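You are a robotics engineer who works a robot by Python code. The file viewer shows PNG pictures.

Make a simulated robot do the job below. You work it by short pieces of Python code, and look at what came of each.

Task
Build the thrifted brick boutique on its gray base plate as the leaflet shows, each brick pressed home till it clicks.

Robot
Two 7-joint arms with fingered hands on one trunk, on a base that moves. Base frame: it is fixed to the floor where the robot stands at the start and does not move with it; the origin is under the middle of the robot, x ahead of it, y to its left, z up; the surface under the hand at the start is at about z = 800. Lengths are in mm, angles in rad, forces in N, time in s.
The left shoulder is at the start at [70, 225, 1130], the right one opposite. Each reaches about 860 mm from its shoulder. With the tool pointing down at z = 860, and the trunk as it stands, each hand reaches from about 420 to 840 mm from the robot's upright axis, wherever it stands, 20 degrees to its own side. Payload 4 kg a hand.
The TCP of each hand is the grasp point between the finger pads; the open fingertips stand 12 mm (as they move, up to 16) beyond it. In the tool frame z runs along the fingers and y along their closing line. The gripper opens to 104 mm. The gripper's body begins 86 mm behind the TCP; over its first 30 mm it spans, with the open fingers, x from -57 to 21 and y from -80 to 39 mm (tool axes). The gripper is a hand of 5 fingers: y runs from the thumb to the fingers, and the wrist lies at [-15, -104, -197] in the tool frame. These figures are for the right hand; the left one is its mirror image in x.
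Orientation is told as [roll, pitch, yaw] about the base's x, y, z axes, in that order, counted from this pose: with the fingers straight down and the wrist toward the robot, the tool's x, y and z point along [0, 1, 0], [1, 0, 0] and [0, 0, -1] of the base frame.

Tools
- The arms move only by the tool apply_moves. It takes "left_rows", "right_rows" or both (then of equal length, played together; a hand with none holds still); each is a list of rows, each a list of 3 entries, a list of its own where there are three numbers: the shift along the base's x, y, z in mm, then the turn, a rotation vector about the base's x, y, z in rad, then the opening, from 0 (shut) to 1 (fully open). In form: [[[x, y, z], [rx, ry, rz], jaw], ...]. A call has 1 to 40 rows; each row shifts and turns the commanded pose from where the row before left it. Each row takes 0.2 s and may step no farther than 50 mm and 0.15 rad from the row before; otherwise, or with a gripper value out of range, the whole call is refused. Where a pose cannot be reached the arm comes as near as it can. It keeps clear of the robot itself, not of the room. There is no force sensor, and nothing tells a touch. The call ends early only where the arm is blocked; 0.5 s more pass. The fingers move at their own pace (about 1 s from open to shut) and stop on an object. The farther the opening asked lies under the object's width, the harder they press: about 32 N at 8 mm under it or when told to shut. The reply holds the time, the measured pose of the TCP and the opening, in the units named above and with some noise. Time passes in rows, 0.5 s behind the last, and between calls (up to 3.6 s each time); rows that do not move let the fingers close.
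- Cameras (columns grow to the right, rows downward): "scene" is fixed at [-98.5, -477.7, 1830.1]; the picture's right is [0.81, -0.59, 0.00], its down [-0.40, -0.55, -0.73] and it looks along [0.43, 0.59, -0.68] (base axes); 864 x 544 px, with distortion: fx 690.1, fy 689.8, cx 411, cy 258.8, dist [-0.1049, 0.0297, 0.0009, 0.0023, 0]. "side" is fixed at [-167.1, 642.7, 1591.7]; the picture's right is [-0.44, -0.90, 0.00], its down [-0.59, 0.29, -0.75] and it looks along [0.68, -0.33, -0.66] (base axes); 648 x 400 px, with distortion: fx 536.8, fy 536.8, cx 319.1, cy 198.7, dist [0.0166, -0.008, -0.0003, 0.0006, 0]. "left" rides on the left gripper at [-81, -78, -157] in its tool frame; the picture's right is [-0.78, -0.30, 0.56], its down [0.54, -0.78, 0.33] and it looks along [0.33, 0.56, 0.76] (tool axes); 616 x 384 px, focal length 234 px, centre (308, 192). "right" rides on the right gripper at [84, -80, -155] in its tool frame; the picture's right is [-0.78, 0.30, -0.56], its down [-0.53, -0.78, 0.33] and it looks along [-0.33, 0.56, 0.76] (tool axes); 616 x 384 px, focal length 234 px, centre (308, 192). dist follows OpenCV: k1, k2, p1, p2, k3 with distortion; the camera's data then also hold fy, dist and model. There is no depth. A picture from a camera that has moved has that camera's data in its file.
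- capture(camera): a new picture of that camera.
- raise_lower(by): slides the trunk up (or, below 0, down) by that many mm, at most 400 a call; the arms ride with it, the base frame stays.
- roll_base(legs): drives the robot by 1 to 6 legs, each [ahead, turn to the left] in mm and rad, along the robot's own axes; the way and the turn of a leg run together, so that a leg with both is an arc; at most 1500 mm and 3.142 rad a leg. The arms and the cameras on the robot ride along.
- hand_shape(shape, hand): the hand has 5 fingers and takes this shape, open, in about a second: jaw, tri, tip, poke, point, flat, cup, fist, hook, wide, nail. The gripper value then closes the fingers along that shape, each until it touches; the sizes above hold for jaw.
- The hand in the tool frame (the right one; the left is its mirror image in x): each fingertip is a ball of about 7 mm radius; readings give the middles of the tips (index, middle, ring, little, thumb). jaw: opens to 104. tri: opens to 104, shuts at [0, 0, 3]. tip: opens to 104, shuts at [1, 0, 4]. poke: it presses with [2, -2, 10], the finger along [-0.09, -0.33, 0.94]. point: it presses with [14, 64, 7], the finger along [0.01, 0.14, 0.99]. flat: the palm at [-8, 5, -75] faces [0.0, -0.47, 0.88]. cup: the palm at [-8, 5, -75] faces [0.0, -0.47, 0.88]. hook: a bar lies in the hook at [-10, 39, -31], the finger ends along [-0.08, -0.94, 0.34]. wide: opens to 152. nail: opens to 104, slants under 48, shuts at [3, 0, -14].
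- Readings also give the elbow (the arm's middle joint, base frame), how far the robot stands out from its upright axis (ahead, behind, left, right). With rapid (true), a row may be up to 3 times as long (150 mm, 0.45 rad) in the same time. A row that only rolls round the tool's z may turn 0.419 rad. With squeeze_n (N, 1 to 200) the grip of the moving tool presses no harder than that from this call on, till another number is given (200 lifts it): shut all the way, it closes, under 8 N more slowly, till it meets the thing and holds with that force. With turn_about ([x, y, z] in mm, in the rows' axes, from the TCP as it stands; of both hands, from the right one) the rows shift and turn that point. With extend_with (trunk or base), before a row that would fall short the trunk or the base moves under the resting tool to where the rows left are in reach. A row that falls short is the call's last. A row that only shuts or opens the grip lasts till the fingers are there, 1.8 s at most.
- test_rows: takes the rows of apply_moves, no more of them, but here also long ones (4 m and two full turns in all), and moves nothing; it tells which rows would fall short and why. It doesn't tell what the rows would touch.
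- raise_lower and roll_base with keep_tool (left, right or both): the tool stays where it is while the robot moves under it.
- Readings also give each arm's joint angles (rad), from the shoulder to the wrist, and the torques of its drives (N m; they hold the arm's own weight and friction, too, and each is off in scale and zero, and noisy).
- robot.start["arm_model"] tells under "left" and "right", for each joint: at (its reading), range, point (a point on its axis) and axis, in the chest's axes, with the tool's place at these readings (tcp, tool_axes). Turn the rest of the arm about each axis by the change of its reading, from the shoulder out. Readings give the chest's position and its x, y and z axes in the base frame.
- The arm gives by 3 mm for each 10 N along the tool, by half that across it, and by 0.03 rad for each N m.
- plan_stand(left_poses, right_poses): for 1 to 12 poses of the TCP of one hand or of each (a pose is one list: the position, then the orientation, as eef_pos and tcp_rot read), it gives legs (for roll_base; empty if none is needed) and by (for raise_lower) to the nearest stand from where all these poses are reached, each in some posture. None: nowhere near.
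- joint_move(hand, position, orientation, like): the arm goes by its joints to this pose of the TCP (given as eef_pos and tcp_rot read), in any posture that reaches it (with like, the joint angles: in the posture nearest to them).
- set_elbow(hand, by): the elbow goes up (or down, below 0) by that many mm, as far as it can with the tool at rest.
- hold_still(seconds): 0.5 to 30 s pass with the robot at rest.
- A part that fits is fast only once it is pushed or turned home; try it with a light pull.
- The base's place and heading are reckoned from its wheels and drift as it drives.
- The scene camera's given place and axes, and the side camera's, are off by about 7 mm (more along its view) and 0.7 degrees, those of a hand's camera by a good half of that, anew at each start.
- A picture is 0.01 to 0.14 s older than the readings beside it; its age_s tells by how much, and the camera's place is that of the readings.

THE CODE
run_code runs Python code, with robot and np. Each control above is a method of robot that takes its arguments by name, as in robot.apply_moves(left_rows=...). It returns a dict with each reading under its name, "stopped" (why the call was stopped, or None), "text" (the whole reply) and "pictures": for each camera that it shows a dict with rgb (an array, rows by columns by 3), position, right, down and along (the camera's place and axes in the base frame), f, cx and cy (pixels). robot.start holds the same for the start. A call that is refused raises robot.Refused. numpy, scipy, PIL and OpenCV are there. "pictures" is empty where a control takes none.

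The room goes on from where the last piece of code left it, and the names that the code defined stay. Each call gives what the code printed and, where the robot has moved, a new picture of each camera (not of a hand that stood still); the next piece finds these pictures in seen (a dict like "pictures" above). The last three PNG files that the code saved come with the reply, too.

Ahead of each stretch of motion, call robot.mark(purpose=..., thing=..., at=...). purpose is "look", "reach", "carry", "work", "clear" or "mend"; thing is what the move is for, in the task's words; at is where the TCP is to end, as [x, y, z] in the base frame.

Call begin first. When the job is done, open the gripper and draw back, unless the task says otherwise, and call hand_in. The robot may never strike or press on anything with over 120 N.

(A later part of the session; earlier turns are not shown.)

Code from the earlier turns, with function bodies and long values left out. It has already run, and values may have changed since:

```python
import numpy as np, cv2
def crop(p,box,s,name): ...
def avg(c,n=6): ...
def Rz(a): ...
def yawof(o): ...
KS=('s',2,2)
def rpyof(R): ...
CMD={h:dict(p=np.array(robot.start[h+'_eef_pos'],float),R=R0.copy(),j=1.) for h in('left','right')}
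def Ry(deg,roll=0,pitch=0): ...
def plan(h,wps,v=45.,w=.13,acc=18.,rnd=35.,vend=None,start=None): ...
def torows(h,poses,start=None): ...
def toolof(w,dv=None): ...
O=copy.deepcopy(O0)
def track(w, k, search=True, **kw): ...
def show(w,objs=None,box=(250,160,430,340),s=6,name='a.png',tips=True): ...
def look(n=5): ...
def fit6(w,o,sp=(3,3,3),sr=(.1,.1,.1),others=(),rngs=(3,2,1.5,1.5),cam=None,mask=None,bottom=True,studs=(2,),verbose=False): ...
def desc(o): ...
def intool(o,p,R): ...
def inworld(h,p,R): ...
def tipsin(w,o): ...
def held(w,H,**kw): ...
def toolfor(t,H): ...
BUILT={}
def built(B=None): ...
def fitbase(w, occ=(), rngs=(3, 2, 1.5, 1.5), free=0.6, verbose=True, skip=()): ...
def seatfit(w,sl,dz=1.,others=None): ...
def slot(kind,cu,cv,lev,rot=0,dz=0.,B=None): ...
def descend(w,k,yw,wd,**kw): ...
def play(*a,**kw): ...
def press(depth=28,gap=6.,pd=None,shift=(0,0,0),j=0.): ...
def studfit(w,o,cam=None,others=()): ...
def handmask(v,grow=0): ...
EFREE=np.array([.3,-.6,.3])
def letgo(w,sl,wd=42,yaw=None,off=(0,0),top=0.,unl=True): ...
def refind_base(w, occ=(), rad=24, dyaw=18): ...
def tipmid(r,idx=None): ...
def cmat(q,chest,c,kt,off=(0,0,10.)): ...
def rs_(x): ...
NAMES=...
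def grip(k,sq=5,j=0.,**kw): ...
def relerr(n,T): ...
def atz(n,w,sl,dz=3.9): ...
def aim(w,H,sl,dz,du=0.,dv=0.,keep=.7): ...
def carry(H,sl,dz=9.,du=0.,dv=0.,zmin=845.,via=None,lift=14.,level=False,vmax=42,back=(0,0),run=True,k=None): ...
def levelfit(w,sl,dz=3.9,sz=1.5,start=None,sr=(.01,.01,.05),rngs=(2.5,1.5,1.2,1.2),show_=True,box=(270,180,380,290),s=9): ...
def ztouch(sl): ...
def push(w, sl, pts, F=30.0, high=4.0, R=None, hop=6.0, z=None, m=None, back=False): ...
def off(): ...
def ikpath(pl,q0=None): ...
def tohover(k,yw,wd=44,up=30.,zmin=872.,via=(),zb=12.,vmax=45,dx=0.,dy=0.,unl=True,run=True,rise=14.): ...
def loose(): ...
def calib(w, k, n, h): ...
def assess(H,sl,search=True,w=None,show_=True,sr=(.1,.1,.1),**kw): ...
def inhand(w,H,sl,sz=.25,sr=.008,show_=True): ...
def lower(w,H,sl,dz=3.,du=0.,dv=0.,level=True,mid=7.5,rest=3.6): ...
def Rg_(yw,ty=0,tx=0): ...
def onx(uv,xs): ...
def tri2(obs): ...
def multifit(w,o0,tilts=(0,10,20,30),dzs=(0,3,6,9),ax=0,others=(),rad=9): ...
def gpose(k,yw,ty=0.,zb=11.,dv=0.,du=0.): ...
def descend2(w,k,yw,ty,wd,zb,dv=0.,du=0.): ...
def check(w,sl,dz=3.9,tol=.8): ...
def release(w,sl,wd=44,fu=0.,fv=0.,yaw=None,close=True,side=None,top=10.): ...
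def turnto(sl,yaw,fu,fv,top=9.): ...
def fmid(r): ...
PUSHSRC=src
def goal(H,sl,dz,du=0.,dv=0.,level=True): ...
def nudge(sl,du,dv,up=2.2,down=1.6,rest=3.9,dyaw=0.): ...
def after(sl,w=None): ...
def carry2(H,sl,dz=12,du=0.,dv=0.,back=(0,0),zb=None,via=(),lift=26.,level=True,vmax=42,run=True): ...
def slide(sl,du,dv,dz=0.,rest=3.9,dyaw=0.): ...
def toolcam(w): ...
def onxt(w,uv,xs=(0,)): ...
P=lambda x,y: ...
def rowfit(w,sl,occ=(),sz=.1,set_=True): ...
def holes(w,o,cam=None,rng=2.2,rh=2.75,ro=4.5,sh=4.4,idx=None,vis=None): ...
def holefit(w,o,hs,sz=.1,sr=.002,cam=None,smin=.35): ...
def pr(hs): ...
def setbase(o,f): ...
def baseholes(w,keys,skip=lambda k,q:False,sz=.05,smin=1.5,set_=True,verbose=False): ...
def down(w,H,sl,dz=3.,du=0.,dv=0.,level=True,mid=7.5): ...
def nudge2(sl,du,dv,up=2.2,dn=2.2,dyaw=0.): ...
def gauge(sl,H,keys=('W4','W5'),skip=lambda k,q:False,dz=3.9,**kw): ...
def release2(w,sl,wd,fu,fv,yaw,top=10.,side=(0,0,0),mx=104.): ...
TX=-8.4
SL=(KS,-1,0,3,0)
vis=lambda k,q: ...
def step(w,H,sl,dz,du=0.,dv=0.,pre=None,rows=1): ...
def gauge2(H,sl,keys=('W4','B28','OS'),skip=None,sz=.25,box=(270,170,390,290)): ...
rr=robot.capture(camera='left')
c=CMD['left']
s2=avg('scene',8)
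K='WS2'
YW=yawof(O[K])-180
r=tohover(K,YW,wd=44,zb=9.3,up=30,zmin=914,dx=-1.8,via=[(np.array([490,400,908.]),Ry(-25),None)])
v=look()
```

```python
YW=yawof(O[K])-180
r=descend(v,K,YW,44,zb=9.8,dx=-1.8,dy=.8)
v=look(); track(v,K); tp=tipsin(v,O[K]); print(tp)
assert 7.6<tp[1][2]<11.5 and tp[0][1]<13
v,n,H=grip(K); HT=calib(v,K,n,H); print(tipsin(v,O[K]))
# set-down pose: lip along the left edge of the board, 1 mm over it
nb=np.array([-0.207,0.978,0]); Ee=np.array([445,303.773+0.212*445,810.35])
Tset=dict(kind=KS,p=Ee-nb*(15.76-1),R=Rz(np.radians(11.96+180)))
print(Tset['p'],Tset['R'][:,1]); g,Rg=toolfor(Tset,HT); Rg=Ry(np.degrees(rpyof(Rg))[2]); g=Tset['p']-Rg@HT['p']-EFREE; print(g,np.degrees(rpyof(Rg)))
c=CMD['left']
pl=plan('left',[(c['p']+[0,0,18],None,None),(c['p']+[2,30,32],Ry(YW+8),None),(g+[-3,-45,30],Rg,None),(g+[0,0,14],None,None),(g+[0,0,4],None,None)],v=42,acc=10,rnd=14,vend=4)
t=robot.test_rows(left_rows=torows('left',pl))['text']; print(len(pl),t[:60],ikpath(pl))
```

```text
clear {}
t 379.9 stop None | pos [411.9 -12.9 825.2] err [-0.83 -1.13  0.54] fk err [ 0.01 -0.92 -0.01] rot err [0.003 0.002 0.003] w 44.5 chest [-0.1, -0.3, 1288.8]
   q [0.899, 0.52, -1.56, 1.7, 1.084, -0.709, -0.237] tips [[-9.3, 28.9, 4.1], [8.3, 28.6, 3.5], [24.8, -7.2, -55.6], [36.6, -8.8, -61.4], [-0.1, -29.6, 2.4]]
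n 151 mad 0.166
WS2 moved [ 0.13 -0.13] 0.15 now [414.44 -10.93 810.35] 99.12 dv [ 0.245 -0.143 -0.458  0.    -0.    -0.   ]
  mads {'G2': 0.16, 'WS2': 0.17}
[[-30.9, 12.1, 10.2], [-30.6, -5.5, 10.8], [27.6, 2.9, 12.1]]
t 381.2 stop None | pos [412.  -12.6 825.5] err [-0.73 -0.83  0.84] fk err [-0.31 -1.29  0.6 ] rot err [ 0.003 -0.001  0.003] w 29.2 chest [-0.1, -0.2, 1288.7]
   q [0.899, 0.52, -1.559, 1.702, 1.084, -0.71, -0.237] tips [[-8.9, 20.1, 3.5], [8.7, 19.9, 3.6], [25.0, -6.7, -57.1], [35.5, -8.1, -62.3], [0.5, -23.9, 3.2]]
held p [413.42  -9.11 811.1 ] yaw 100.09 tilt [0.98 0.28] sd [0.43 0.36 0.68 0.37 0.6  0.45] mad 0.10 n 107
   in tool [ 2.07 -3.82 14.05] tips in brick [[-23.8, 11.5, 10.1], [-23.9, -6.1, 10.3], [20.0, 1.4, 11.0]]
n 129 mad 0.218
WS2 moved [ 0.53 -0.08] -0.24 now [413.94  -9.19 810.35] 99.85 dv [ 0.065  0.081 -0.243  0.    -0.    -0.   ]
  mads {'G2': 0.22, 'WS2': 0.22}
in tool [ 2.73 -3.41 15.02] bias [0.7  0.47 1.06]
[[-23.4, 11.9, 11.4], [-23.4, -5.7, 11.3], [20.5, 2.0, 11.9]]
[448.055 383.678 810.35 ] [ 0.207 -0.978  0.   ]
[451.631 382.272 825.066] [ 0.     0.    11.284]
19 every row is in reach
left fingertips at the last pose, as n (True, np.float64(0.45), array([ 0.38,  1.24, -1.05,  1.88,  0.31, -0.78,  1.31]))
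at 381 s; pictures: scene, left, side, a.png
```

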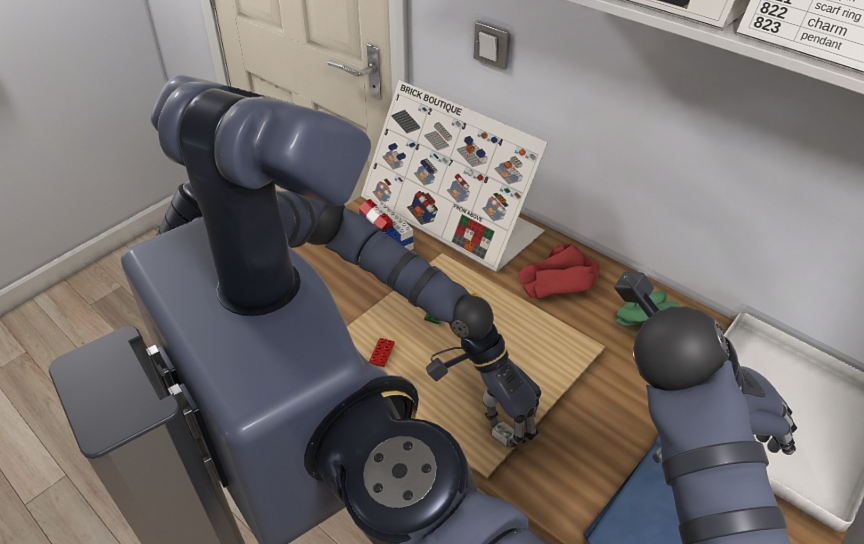

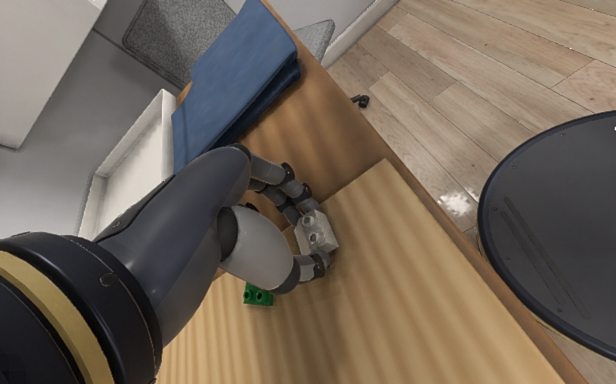

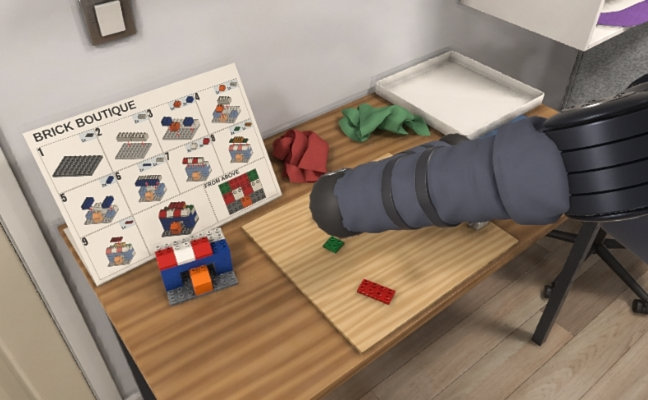

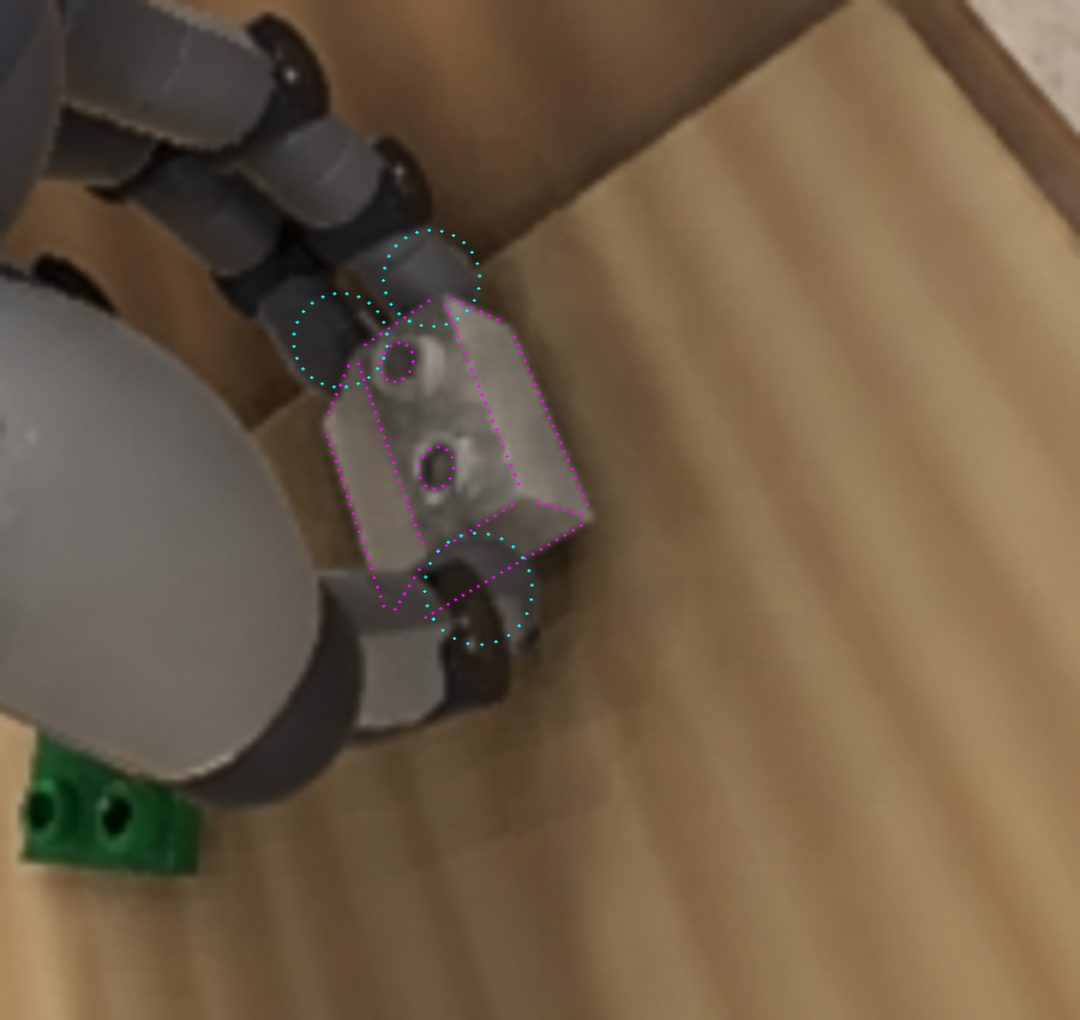

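```python
pl=plan('left',[(c['p']+[0,0,18],None,None),(c['p']+[2,30,32],Ry(YW+8),None),(g+[-3,-45,30],Rg,None),(g+[0,0,14],None,None),(g+[0,0,-.6],None,None)],v=42,acc=10,rnd=14,vend=2.5)
t=robot.test_rows(left_rows=torows('left',pl))['text']; assert 'every row' in t
robot.mark(purpose='carry',thing=NAMES[K],at=[float(a) for a in g])
r=play(pl)
v=look(8); p,R=toolof(v); o=inworld(HT,p,R); print(desc(o)); O[K].update(p=np.r_[o['p'][:2],810.35],R=Rz(np.radians(yawof(o))),on='board'); track(v,K)
o=O[K]; print('lip over edge',(o['p']+o['R']@[0,-15.76,0]-Ee)@nb); show(v,loose(),box=(240,160,420,330))
```

```text
t 385.6 stop None | pos [451.5 383.4 824.8] err [-0.13  1.13  0.33] fk err [-0.08  1.56  1.6 ] rot err [0.004 0.001 0.006] w 27.4 chest [-0.4, 0.6, 1290.5]
   q [0.346, 1.227, -1.016, 1.866, 0.302, -0.782, 1.302] tips [[-7.9, 18.6, 4.2], [8.7, 19.9, 3.6], [24.6, -6.3, -63.8], [35.8, -6.3, -69.5], [0.5, -23.9, 3.2]]
p [447.77 385.4  810.29] yaw -167.71 tilt [-0.14  0.18]
n 699 mad 0.158
WS2 moved [0.14 0.17] 1.0 now [447.9  385.57 810.35] -166.72 dv [-0.219 -0.036  1.105  0.001  0.003  0.001]
  mads {'Y': 0.13, 'G1': 0.16, 'RP': 0.22, 'WS2': 0.15}
lip over edge 2.878108522410131
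at 386 s; pictures: scene, left, side, a.png
```

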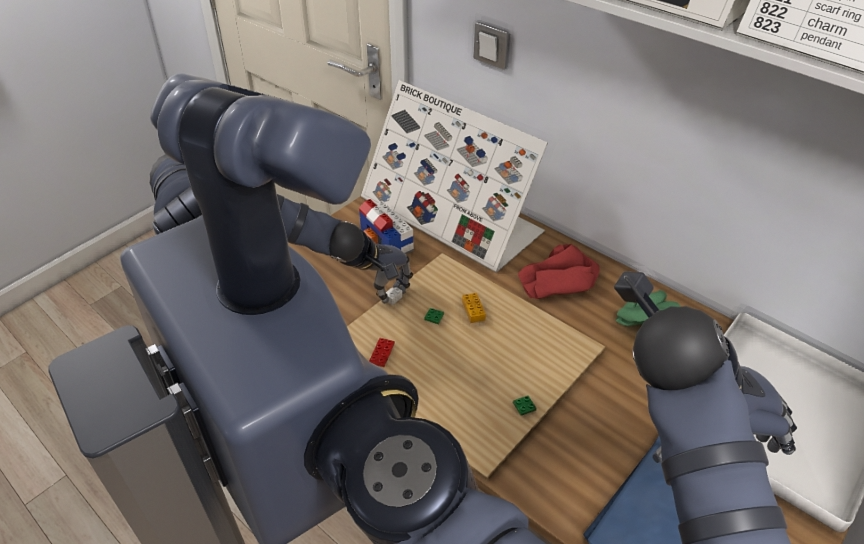

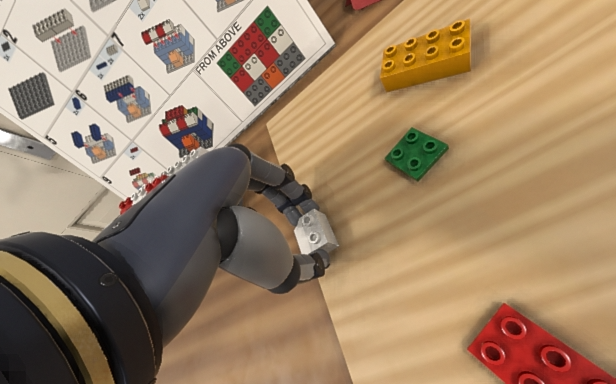

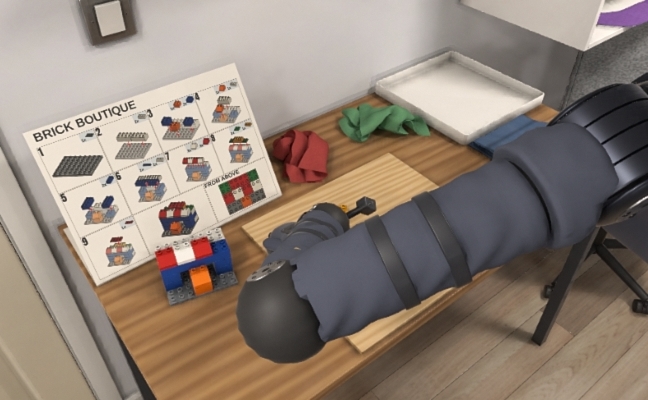

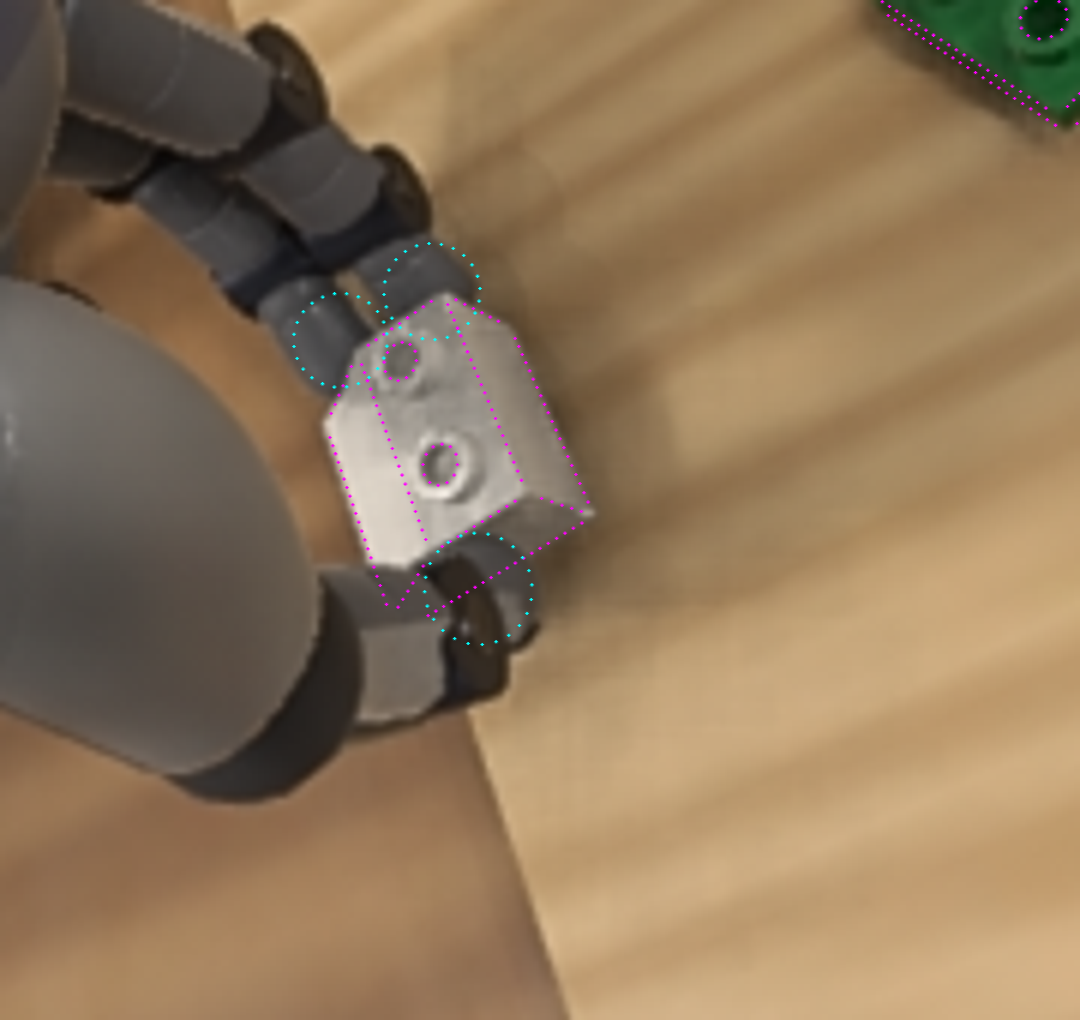

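```python
o=O[K]; YW=yawof(o)+90; R=Rg_(YW,0,TX); c=CMD['left']
g=o['p']+o['R']@[0,1.5,5.2]-R@[0,-1.2,3.5]; gc=g-np.array([-.6,-.7,1.0])
j=60/104
pl=[(c['p'],c['R'],j)]+plan('left',[(c['p']+[0,0,3],Ry(np.degrees(rpyof(c['R']))[2]-6),j),(gc+[0,0,8],Rg_(YW+8,0,TX*.7),j),(gc,R,50/104)],v=14,acc=8,w=.148,rnd=2,vend=3,start=dict(p=c['p'],R=c['R'],j=j))
t=robot.test_rows(left_rows=torows('left',pl))['text']; print(len(pl),t[:60],ikpath(pl),[(round(float(p[2])),round(j_*104)) for p,_,j_ in pl]); assert 'every row' in t
robot.mark(purpose='reach',thing=NAMES[K],at=[float(a) for a in g])
r=play(pl,squeeze_n=5)
v=look(8); track(v,K); print(tipsin(v,O[K])); show(v,loose(),box=(240,150,400,330),s=6)
```

```text
14 every row is in reach
left fingertips at the last pose, as n (True, np.float64(0.5), array([ 0.69,  1.13, -1.25,  1.21,  2.37, -0.97, -1.84])) [(824, 60), (826, 60), (827, 60), (827, 60), (827, 60), (827, 60), (827, 60), (827, 60), (827, 60), (826, 60), (826, 60), (825, 58), (820, 52), (818, 50)]
t 390.1 stop None | pos [448.5 383.9 818.5] err [-0.5  -0.25  0.31] fk err [ 0.32 -1.    0.67] rot err [-0.    -0.     0.005] w 49.2 chest [0.5, -0.8, 1289.3]
   q [0.658, 1.129, -1.204, 1.218, 2.335, -0.974, -1.817] tips [[-9.6, 31.2, 4.5], [8.7, 32.1, 4.5], [25.2, -7.1, -55.8], [36.6, -8.4, -62.2], [0.5, -32.0, 2.4]]
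n 411 mad 0.139
WS2 moved [-0.3  -0.68] -0.55 now [447.61 384.88 810.35] -167.27 dv [-1.007 -0.497  0.663 -0.002  0.     0.   ]
  mads {'G1': 0.34, 'G2': 0.23, 'RP': 0.1, 'WS2': 0.19}
[[10.0, 33.5, 9.0], [-8.3, 34.1, 9.1], [0.9, -29.5, 1.8]]
at 390 s; pictures: scene, left, side, a.png
```

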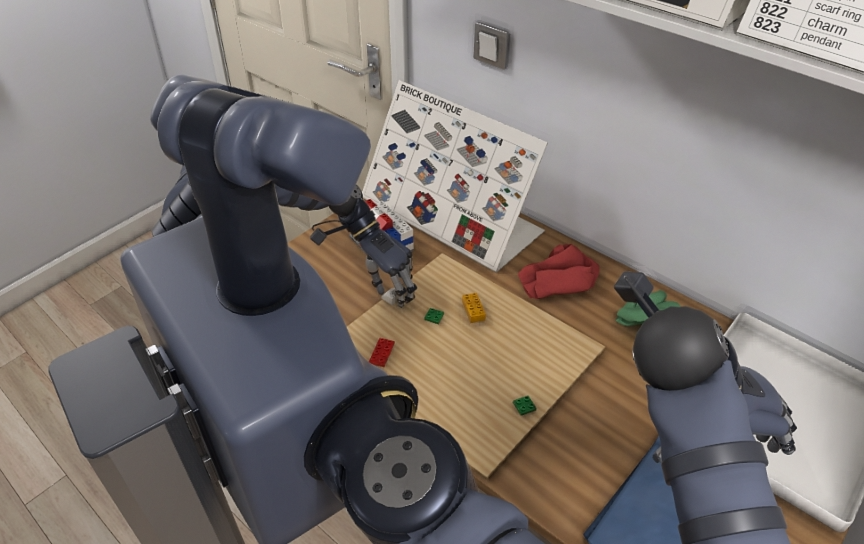

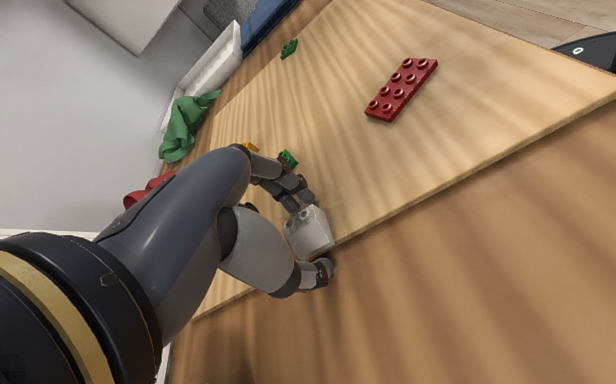

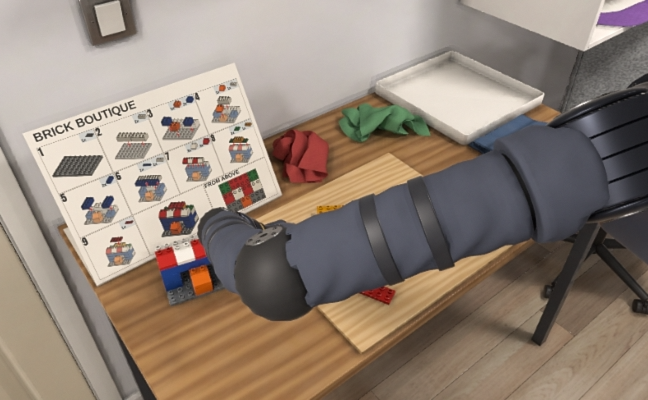

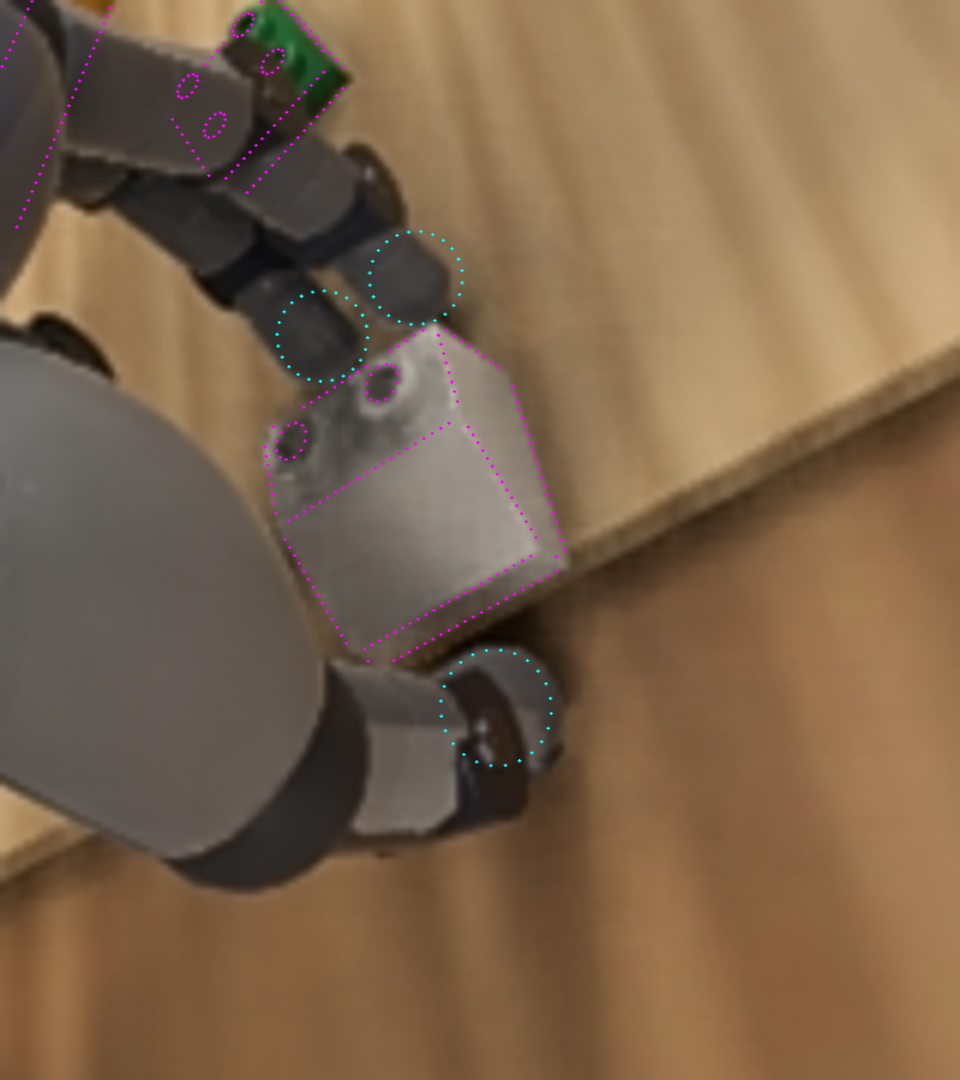

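```python
c=CMD['left']; q=c['p']+[0,0,.9]; p,R=toolof(v); H0=intool(O[K],p+[0,0,.9],R)
r=play([(q,c['R'],c['j']),(q,c['R'],0.)],squeeze_n=5); O[K]['on']='hand'
w=look(8); w['dv']=v['dv'].copy(); n,H=held(w,H0); v=w; show(v,[n],box=(250,170,390,310),s=7)
HT=calib(v,K,n,H); print(tipsin(v,O[K]))
```

```text
t 392.0 stop None | pos [448.4 383.6 820. ] err [-0.6  -0.55  0.91] fk err [ 1.07 -1.77  1.21] rot err [ 0.003 -0.     0.007] w 28.0 chest [0.6, -0.9, 1289.3]
   q [0.66, 1.131, -1.204, 1.223, 2.334, -0.972, -1.812] tips [[-8.3, 19.6, 3.8], [9.3, 19.3, 4.2], [23.9, -6.3, -60.0], [35.9, -7.2, -66.4], [0.2, -23.2, 3.6]]
held p [447.32 384.63 810.66] yaw -166.45 tilt [-1.93  0.23] sd [0.42 0.8  0.86 1.49 0.71 0.65] mad 0.22 n 82
   in tool [ 0.68 -3.89  9.62] tips in brick [[8.9, 22.1, 10.0], [-8.7, 21.8, 9.4], [0.5, -20.1, 2.5]]
n 381 mad 0.143
WS2 moved [0.14 0.52] -0.21 now [447.46 385.16 810.35] -166.66 dv [-0.729  0.254 -0.133 -0.001  0.    -0.   ]
  mads {'G1': 0.21, 'G2': 0.21, 'RP': 0.11, 'WS2': 0.16}
in tool [ 0.49 -3.63  9.16] bias [-0.23  0.29 -0.59]
[[8.7, 22.3, 8.7], [-8.9, 21.9, 8.2], [0.4, -20.2, 2.7]]
at 392 s; pictures: scene, left, side, a.png
```

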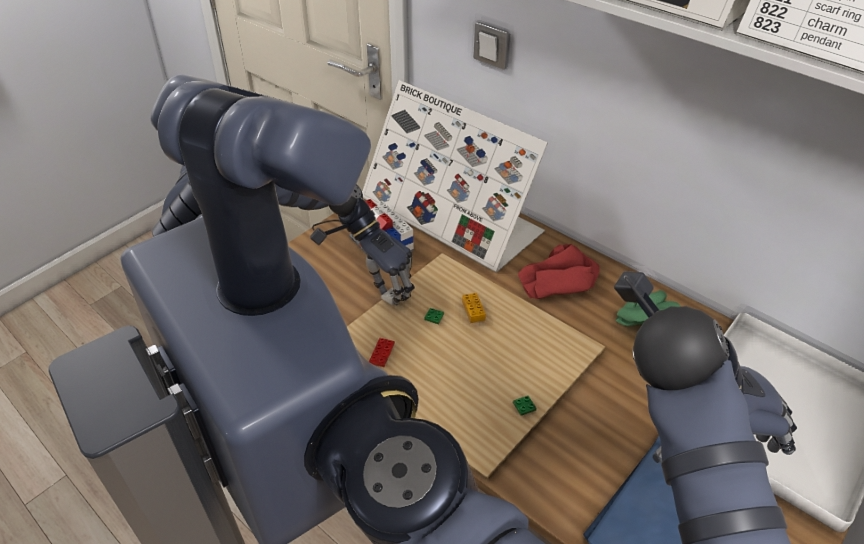

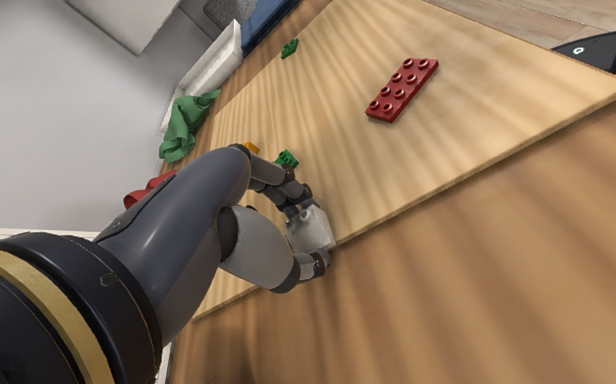

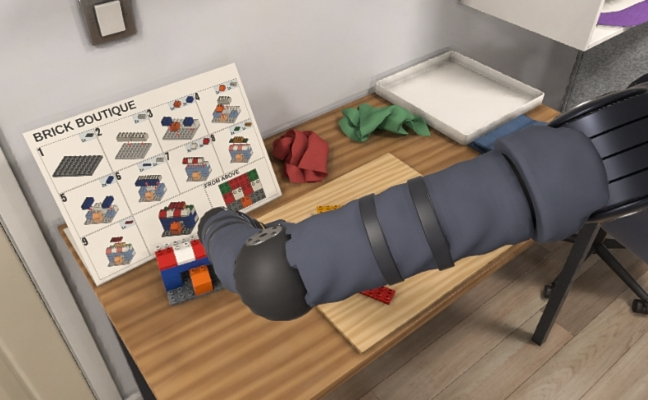

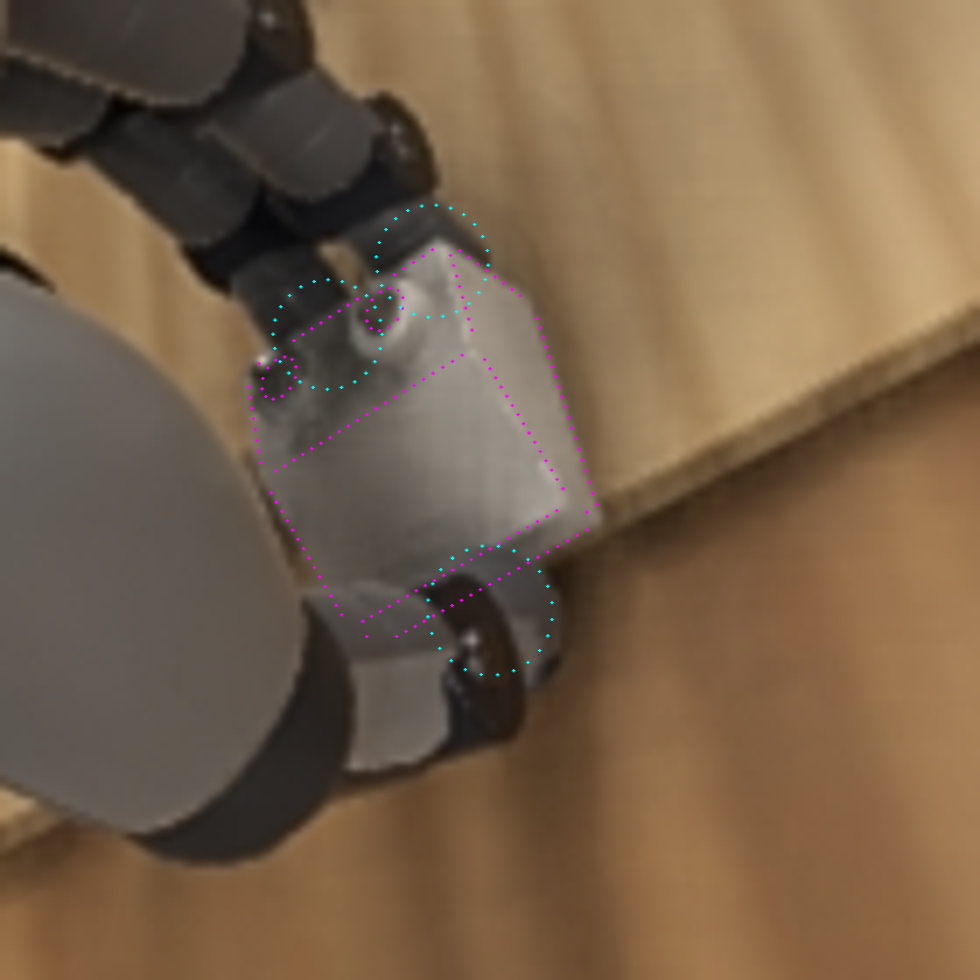

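```python
SL=(KS,3,0,3,0); H1=dict(HT,p=HT['p']+[0,-.2,.4])
g,Rg=goal(H1,SL,12,du=3.5,level=False); c=CMD['left']; Bm=O['base']['R']
pl=plan('left',[(c['p']+[0,0,24],None,None),(np.array([466,415,886.]),Rg_(-52,0,TX),None),(g+Bm@[16,-8,16],Rg,None),(g+Bm@[3,0,8],None,None),(g,None,None)],v=38,acc=8,rnd=12,vend=4)
t=robot.test_rows(left_rows=torows('left',pl))['text']; print(len(pl),t[:60],ikpath(pl)); assert 'every row' in t
robot.mark(purpose='carry',thing=NAMES[K],at=[float(a) for a in g+Bm@[-3.5,0,-8]])
r=play(pl); rfree=r
v=look(10); refind_base(v,rad=4.5,dyaw=3); p,R=toolof(v); oh=inworld(H1,p,R); fitbase(v,[oh],free=1.5); fitbase(v,[oh])
p,R=toolof(v); oh=inworld(H1,p,R)
n=fit6(v,oh,sp=(1.5,1.5,.25),sr=(.015,.015,.03),others=built(),rngs=(2,1.5,1.2)); H=intool(n,p,R); print(desc(n),H['p'].round(2),H1['p'].round(2)); relerr(n,slot(*SL))
f=fit6(v,oh,sp=(3,3,2),others=built()); print('free',desc(f))
show(v,[n,O['base']]+built(),box=(250,180,400,330),s=7,tips=False)
```

```text
17 every row is in reach
left fingertips at the last pose, as n (True, np.float64(0.48), array([ 0.91,  1.36, -1.49,  1.5 ,  1.05, -0.23,  0.5 ]))
t 395.8 stop None | pos [534.1 500.4 888. ] err [ 0.85 -0.07  0.91] fk err [-0.02 -2.12  0.19] rot err [-0.001 -0.004  0.008] w 28.0 chest [0.4, -1.1, 1290.2]
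   q [0.888, 1.356, -1.463, 1.503, 0.993, -0.239, 0.553] tips [[-8.3, 19.6, 3.8], [9.3, 19.3, 4.2], [24.9, -4.9, -64.0], [35.8, -5.7, -69.4], [-1.0, -22.9, 3.1]]
base -> [533.2   551.9   800.676] -92.26303749448134
base moved [-0.28 -0.12] 0.01 dv [ 0.031  0.014  0.091  0.002 -0.002 -0.   ] mads {'base': (182, 0.13), 'W1': (17, 0.43), 'O22': (37, 0.53), 'B22a': (35, 0.52), 'B22b': (16, 0.89), 'OS': (88, 0.26), 'B24b': (52, 0.23), 'B24a': (18, 0.43), 'W4': (23, 0.14), 'B28': (48, 0.27), 'RS2': (40, 0.12), 'WS1': (5, 0.09)}
base moved [-0.02 -0.01] 0.0 dv [ 0.014  0.006  0.089  0.002 -0.002 -0.   ] mads {'base': (182, 0.13), 'W1': (17, 0.43), 'O22': (37, 0.53), 'B22a': (35, 0.53), 'B22b': (16, 0.89), 'OS': (88, 0.26), 'B24b': (52, 0.23), 'B24a': (18, 0.43), 'W4': (23, 0.14), 'B28': (48, 0.27), 'RS2': (40, 0.12), 'WS1': (5, 0.09)}
p [531.65 499.6  877.9 ] yaw -91.02 tilt [0.26 0.17] sd [0.2  0.31 0.24 0.74 0.53 0.45] mad 0.19 n 78 [ 0.25 -3.45  9.54] [ 0.49 -3.83  9.56]
   off slot, plate axes (u,v,z) [ 4.18  0.8  12.53] turn [0.26 0.17 1.23]
free p [529.52 498.53 880.42] yaw -90.66 tilt [-0.28  0.4 ] sd [0.38 0.63 0.68 1.05 0.57 0.45] mad 0.14 n 80
at 396 s; pictures: scene, left, side, a.png
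```

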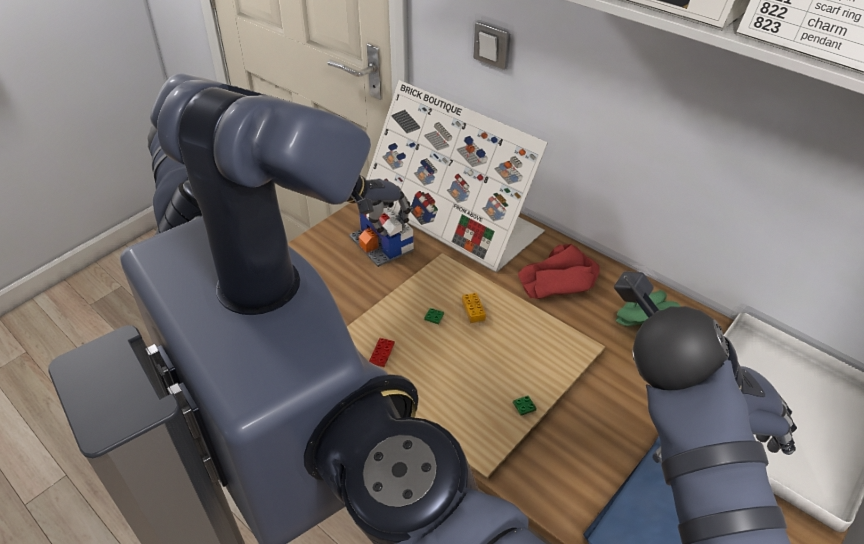

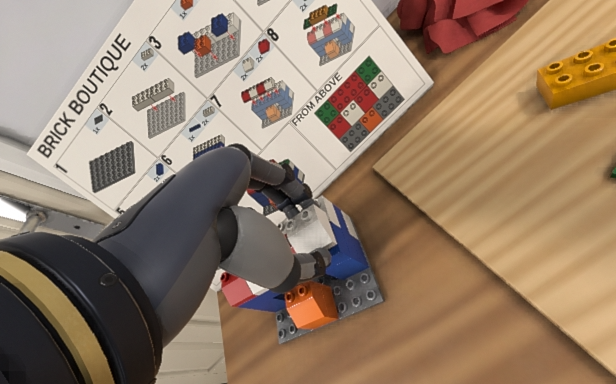

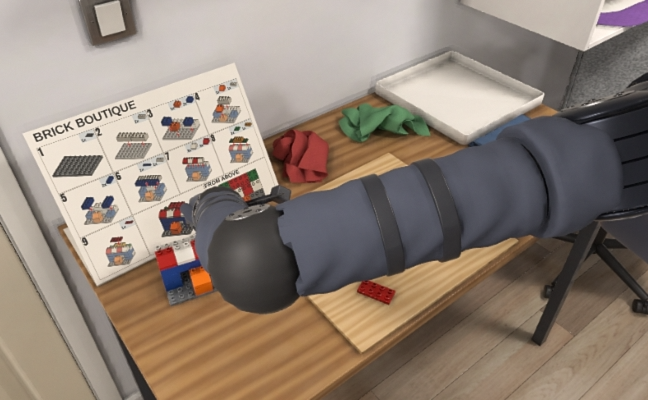

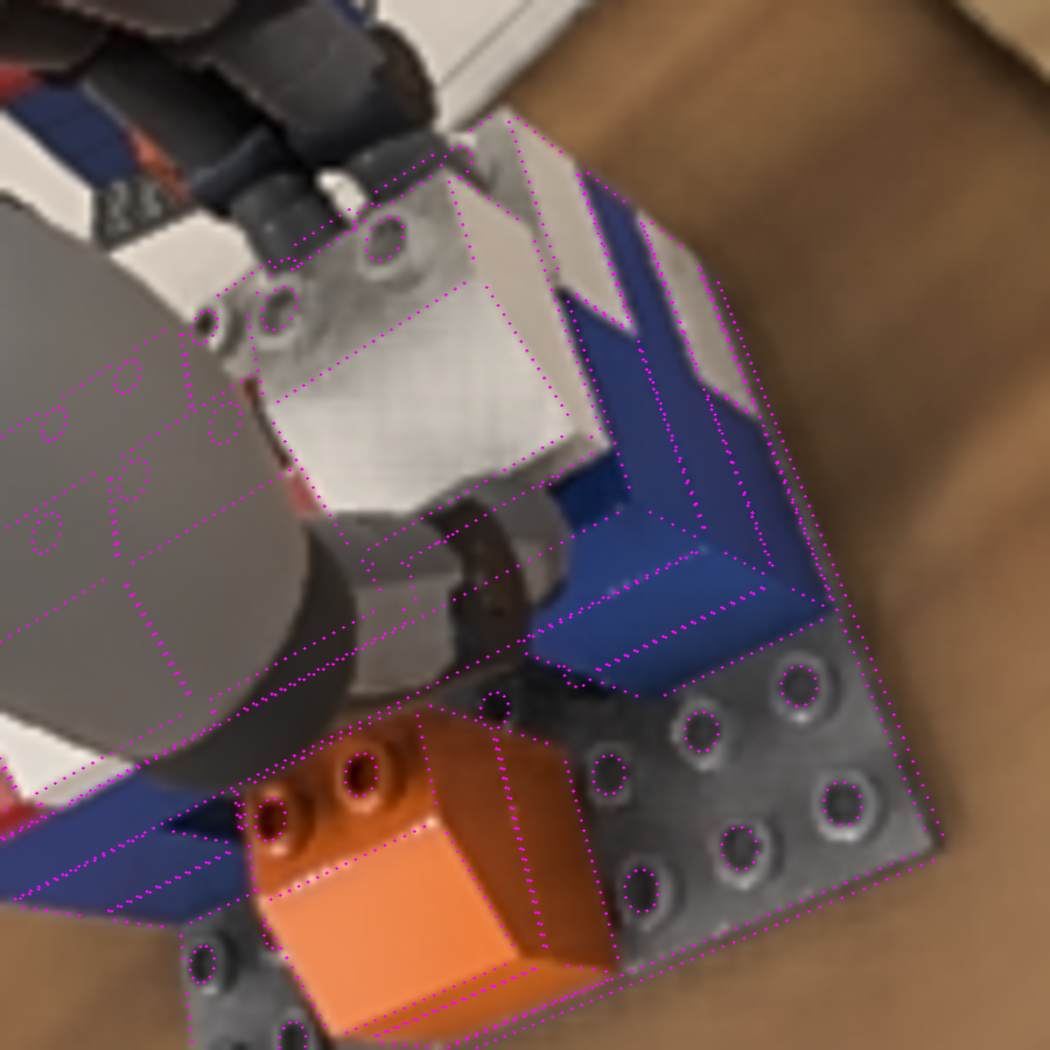

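```python
r=down(v,H,SL,dz=2.9,du=0.,dv=-.1,level=False,mid=7.5)
v=look(10); p,R=toolof(v); oh=inworld(H,p,R); fitbase(v,[oh],free=1.5); fitbase(v,[oh]); p,R=toolof(v); print('by hand'); relerr(inworld(H,p,R),slot(*SL))
n=levelfit(v,SL,3.9,sz=.3,box=(270,185,380,295),s=9); print(intool(n,p,R)['p'].round(2))
```

```text
t 397.0 stop None | pos [533.2 504.2 878.2] err [ 0.64 -0.47  0.74] fk err [ 0.16 -1.51  0.8 ] rot err [-0.003 -0.002  0.009] w 28.9 chest [0.5, -1.1, 1290.2]
   q [0.923, 1.342, -1.525, 1.456, 1.162, -0.195, 0.384] tips [[-9.1, 18.9, 3.8], [9.3, 19.3, 4.2], [24.9, -4.9, -64.0], [35.8, -5.7, -69.4], [-1.0, -22.9, 3.1]]
force [0.1 0.5 0.6]
base moved [-0.21 -0.31] 0.13 dv [ 0.024  0.034  0.271  0.001 -0.002 -0.   ] mads {'base': (181, 0.16), 'W1': (17, 0.41), 'O22': (39, 0.49), 'B22a': (36, 0.43), 'B22b': (14, 0.43), 'OS': (67, 0.24), 'B24b': (47, 0.39), 'B24a': (20, 0.42), 'W4': (24, 0.27), 'B28': (46, 0.17), 'RS2': (31, 0.18), 'RS1': (1, 0.48), 'WS1': (4, 0.04)}
base moved [-0.02 -0.02] 0.0 dv [ 0.011  0.015  0.269  0.001 -0.002 -0.   ] mads {'base': (181, 0.16), 'W1': (17, 0.41), 'O22': (39, 0.49), 'B22a': (36, 0.43), 'B22b': (14, 0.43), 'OS': (67, 0.24), 'B24b': (47, 0.39), 'B24a': (20, 0.42), 'W4': (24, 0.28), 'B28': (46, 0.17), 'RS2': (31, 0.18), 'RS1': (1, 0.48), 'WS1': (4, 0.04)}
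by hand
   off slot, plate axes (u,v,z) [-0.1  -0.54  3.35] turn [-0.04 -0.22 -0.07]
level fit p [530.01 503.53 869.43] yaw -92.81 tilt [-0.02 -0.07] sd [0.2  0.29 0.28 0.53 0.43 0.43] mad 0.19 n 78
   off slot, plate axes (u,v,z) [-0.02 -0.88  4.05] turn [-0.02 -0.07 -0.69]
   if it rests at 3.9 : [-0.11 -0.77  3.9 ]
[ 0.17 -3.69  8.8 ]
at 397 s; pictures: scene, left, side, a.png
```

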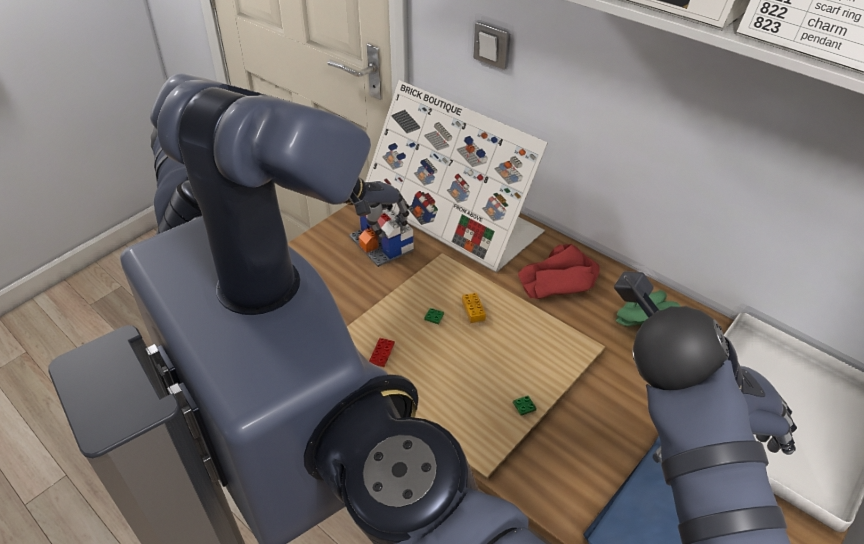

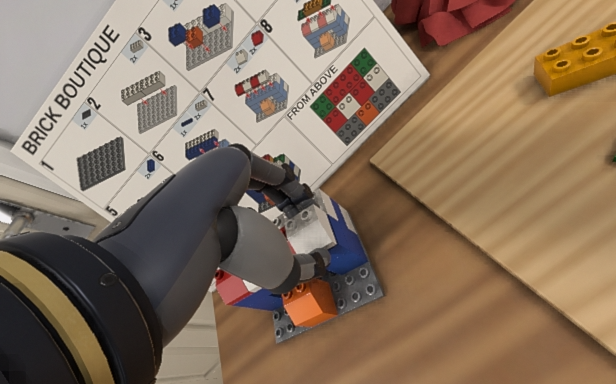

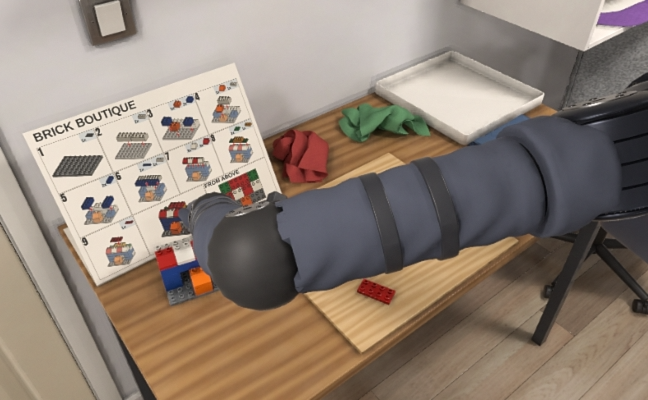

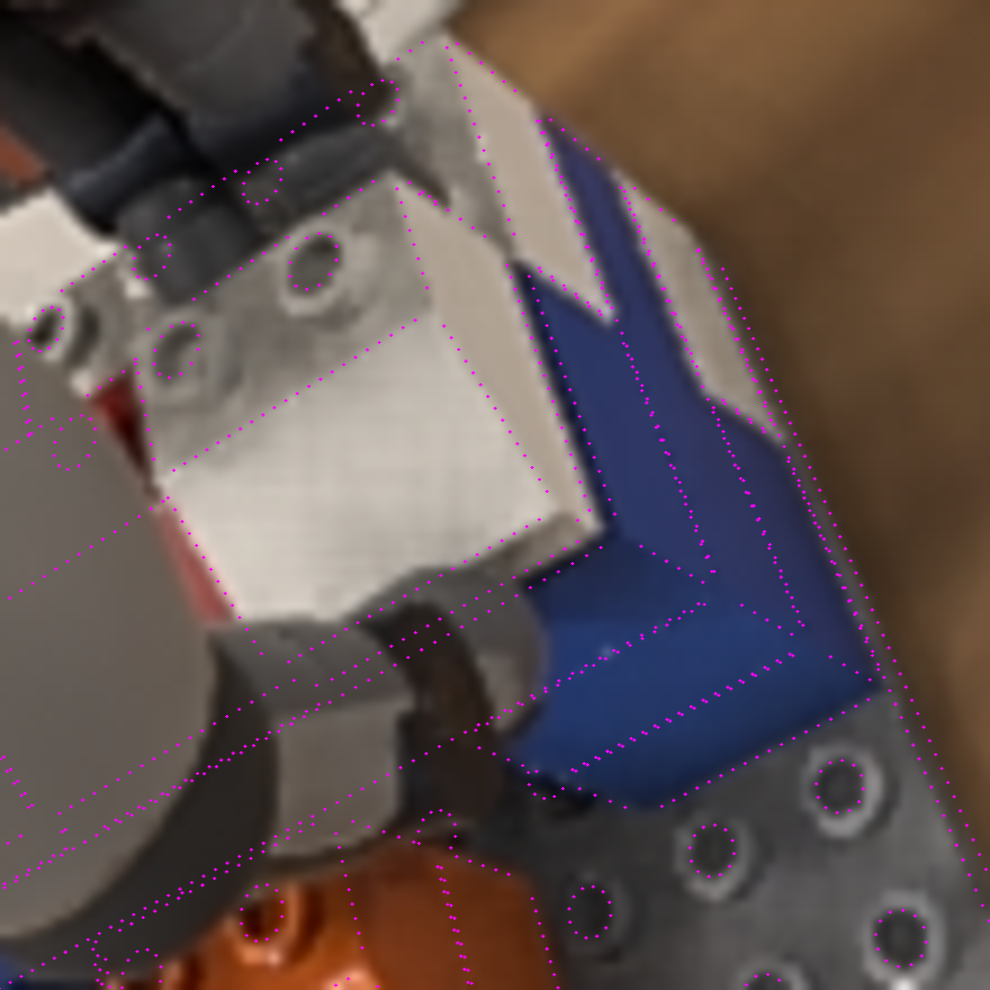

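```python
B0=dict(O['base'])
for k_ in('OS','W4','W5','RS2'): print(k_); pr(holes(v,slot(*BUILT[k_])))
print('WS2'); pr(holes(v,slot(*SL,dz=3.9)))
hs=holes(v,O['base']); pr([q for q in hs if q['s'][1]<-16 and abs(q['s'][0])>20])
```

```text
OS
[((-1, 1), [-0.0, -0.3], np.float64(1.91)), ((1, 1), [-0.0, -0.6], np.float64(2.43))]
W4
[((-3, -1), [1.1, 1.9], np.float64(0.14)), ((-3, 1), [-0.2, 0.1], np.float64(3.04)), ((-1, -1), [-0.0, 2.2], np.float64(1.39)), ((-1, 1), [-0.3, -0.0], np.float64(1.09)), ((1, -1), [1.9, 1.1], np.float64(0.76)), ((1, 1), [0.6, 2.1], np.float64(0.3)), ((3, -1), [2.0, 0.9], np.float64(0.43)), ((3, 1), [0.3, 1.2], np.float64(1.58))]
W5
[((-3, -1), [1.2, -1.8], np.float64(0.04)), ((-3, 1), [-1.7, 1.0], np.float64(1.12)), ((-1, -1), [-0.2, -0.2], np.float64(0.03)), ((-1, 1), [-0.6, 2.1], np.float64(0.07)), ((1, -1), [0.4, -2.1], np.float64(0.01)), ((1, 1), [1.8, 0.9], np.float64(0.01)), ((3, -1), [2.1, -0.6], np.float64(-0.0)), ((3, 1), [2.0, -0.9], np.float64(-0.01))]
RS2
[((-1, 1), [-0.4, -0.5], np.float64(3.31)), ((1, 1), [-1.6, 0.1], np.float64(0.21))]
WS2
[((-1, 1), [-0.4, -0.8], np.float64(1.78)), ((1, 1), [-0.0, -1.3], np.float64(2.84))]
[((-7, -5), [0.1, -0.2], np.float64(3.46)), ((-7, -3), [-0.0, -0.1], np.float64(3.05)), ((-5, -5), [0.1, -0.0], np.float64(2.95)), ((-5, -3), [-1.9, -1.1], np.float64(1.06)), ((-3, -5), [1.1, -1.9], np.float64(0.17)), ((-3, -3), [0.6, -2.1], np.float64(-0.01)), ((3, -5), [0.3, -0.2], np.float64(2.08)), ((3, -3), [0.4, -0.0], np.float64(1.03)), ((5, -5), [-0.0, -0.3], np.float64(2.78)), ((5, -3), [0.1, -0.1], np.float64(1.94)), ((7, -5), [-0.1, -0.1], np.float64(3.24)), ((7, -3), [-0.1, -0.1], np.float64(2.68))]
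at 397 s; pictures: none, as the robot has not moved
```

```python
nudge2(SL,0.,.65,up=2.,dn=2.2)
v=look(10); p,R=toolof(v); oh=inworld(H,p,R); fitbase(v,[oh],free=1.5); fitbase(v,[oh]); p,R=toolof(v); print('by hand'); relerr(inworld(H,p,R),slot(*SL))
n=levelfit(v,SL,3.9,sz=.3,box=(270,185,380,295),s=9); print(intool(n,p,R)['p'].round(2)); pr(holes(v,slot(*SL,dz=3.9))); pr(holes(v,slot(*BUILT['OS'])))
```

```text
t 398.0 stop None | pos [533.6 503.9 878.4] err [ 0.39 -0.74  1.14] fk err [-0.36 -1.35  1.12] rot err [-0.003 -0.004  0.007] w 27.2 chest [0.6, -1.2, 1290.2]
   q [0.923, 1.342, -1.524, 1.456, 1.162, -0.197, 0.382] tips [[-9.1, 18.9, 3.8], [9.3, 19.3, 4.2], [24.9, -4.9, -64.0], [35.8, -5.7, -69.4], [-0.1, -22.3, 3.6]]
force [-0.8 -0.5  1.3]
base moved [-0.27  0.37] -0.35 dv [ 0.03  -0.041  0.274  0.001 -0.002  0.   ] mads {'base': (183, 0.18), 'W1': (17, 0.42), 'O22': (39, 0.47), 'B22a': (36, 0.4), 'B22b': (14, 0.41), 'OS': (70, 0.19), 'B24b': (50, 0.31), 'B24a': (20, 0.3), 'W4': (24, 0.21), 'B28': (46, 0.21), 'RS2': (32, 0.14), 'RS1': (1, 0.01), 'WS1': (5, 0.05)}
base moved [-0.02  0.02] -0.0 dv [ 0.012 -0.017  0.273  0.001 -0.002 -0.   ] mads {'base': (183, 0.18), 'W1': (17, 0.42), 'O22': (39, 0.47), 'B22a': (36, 0.4), 'B22b': (14, 0.41), 'OS': (70, 0.2), 'B24b': (50, 0.31), 'B24a': (20, 0.3), 'W4': (24, 0.21), 'B28': (46, 0.21), 'RS2': (32, 0.14), 'RS1': (1, 0.01), 'WS1': (5, 0.05)}
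by hand
   off slot, plate axes (u,v,z) [0.43 0.37 3.55] turn [-0.01 -0.21  0.23]
level fit p [530.26 503.66 869.41] yaw -93.75 tilt [ 0.08 -0.08] sd [0.19 0.29 0.28 0.52 0.41 0.42] mad 0.13 n 77
   off slot, plate axes (u,v,z) [ 0.21 -0.04  4.03] turn [ 0.08 -0.08 -1.27]
   if it rests at 3.9 : [0.14 0.05 3.9 ]
[ 0.46 -3.79  9.  ]
[((-1, 1), [-0.0, -0.1], np.float64(1.87)), ((1, 1), [0.4, -0.6], np.float64(2.23))]
[((-1, 1), [-0.0, -0.2], np.float64(2.93)), ((1, 1), [-0.0, -0.1], np.float64(3.39))]
at 398 s; pictures: scene, side, a.png
```

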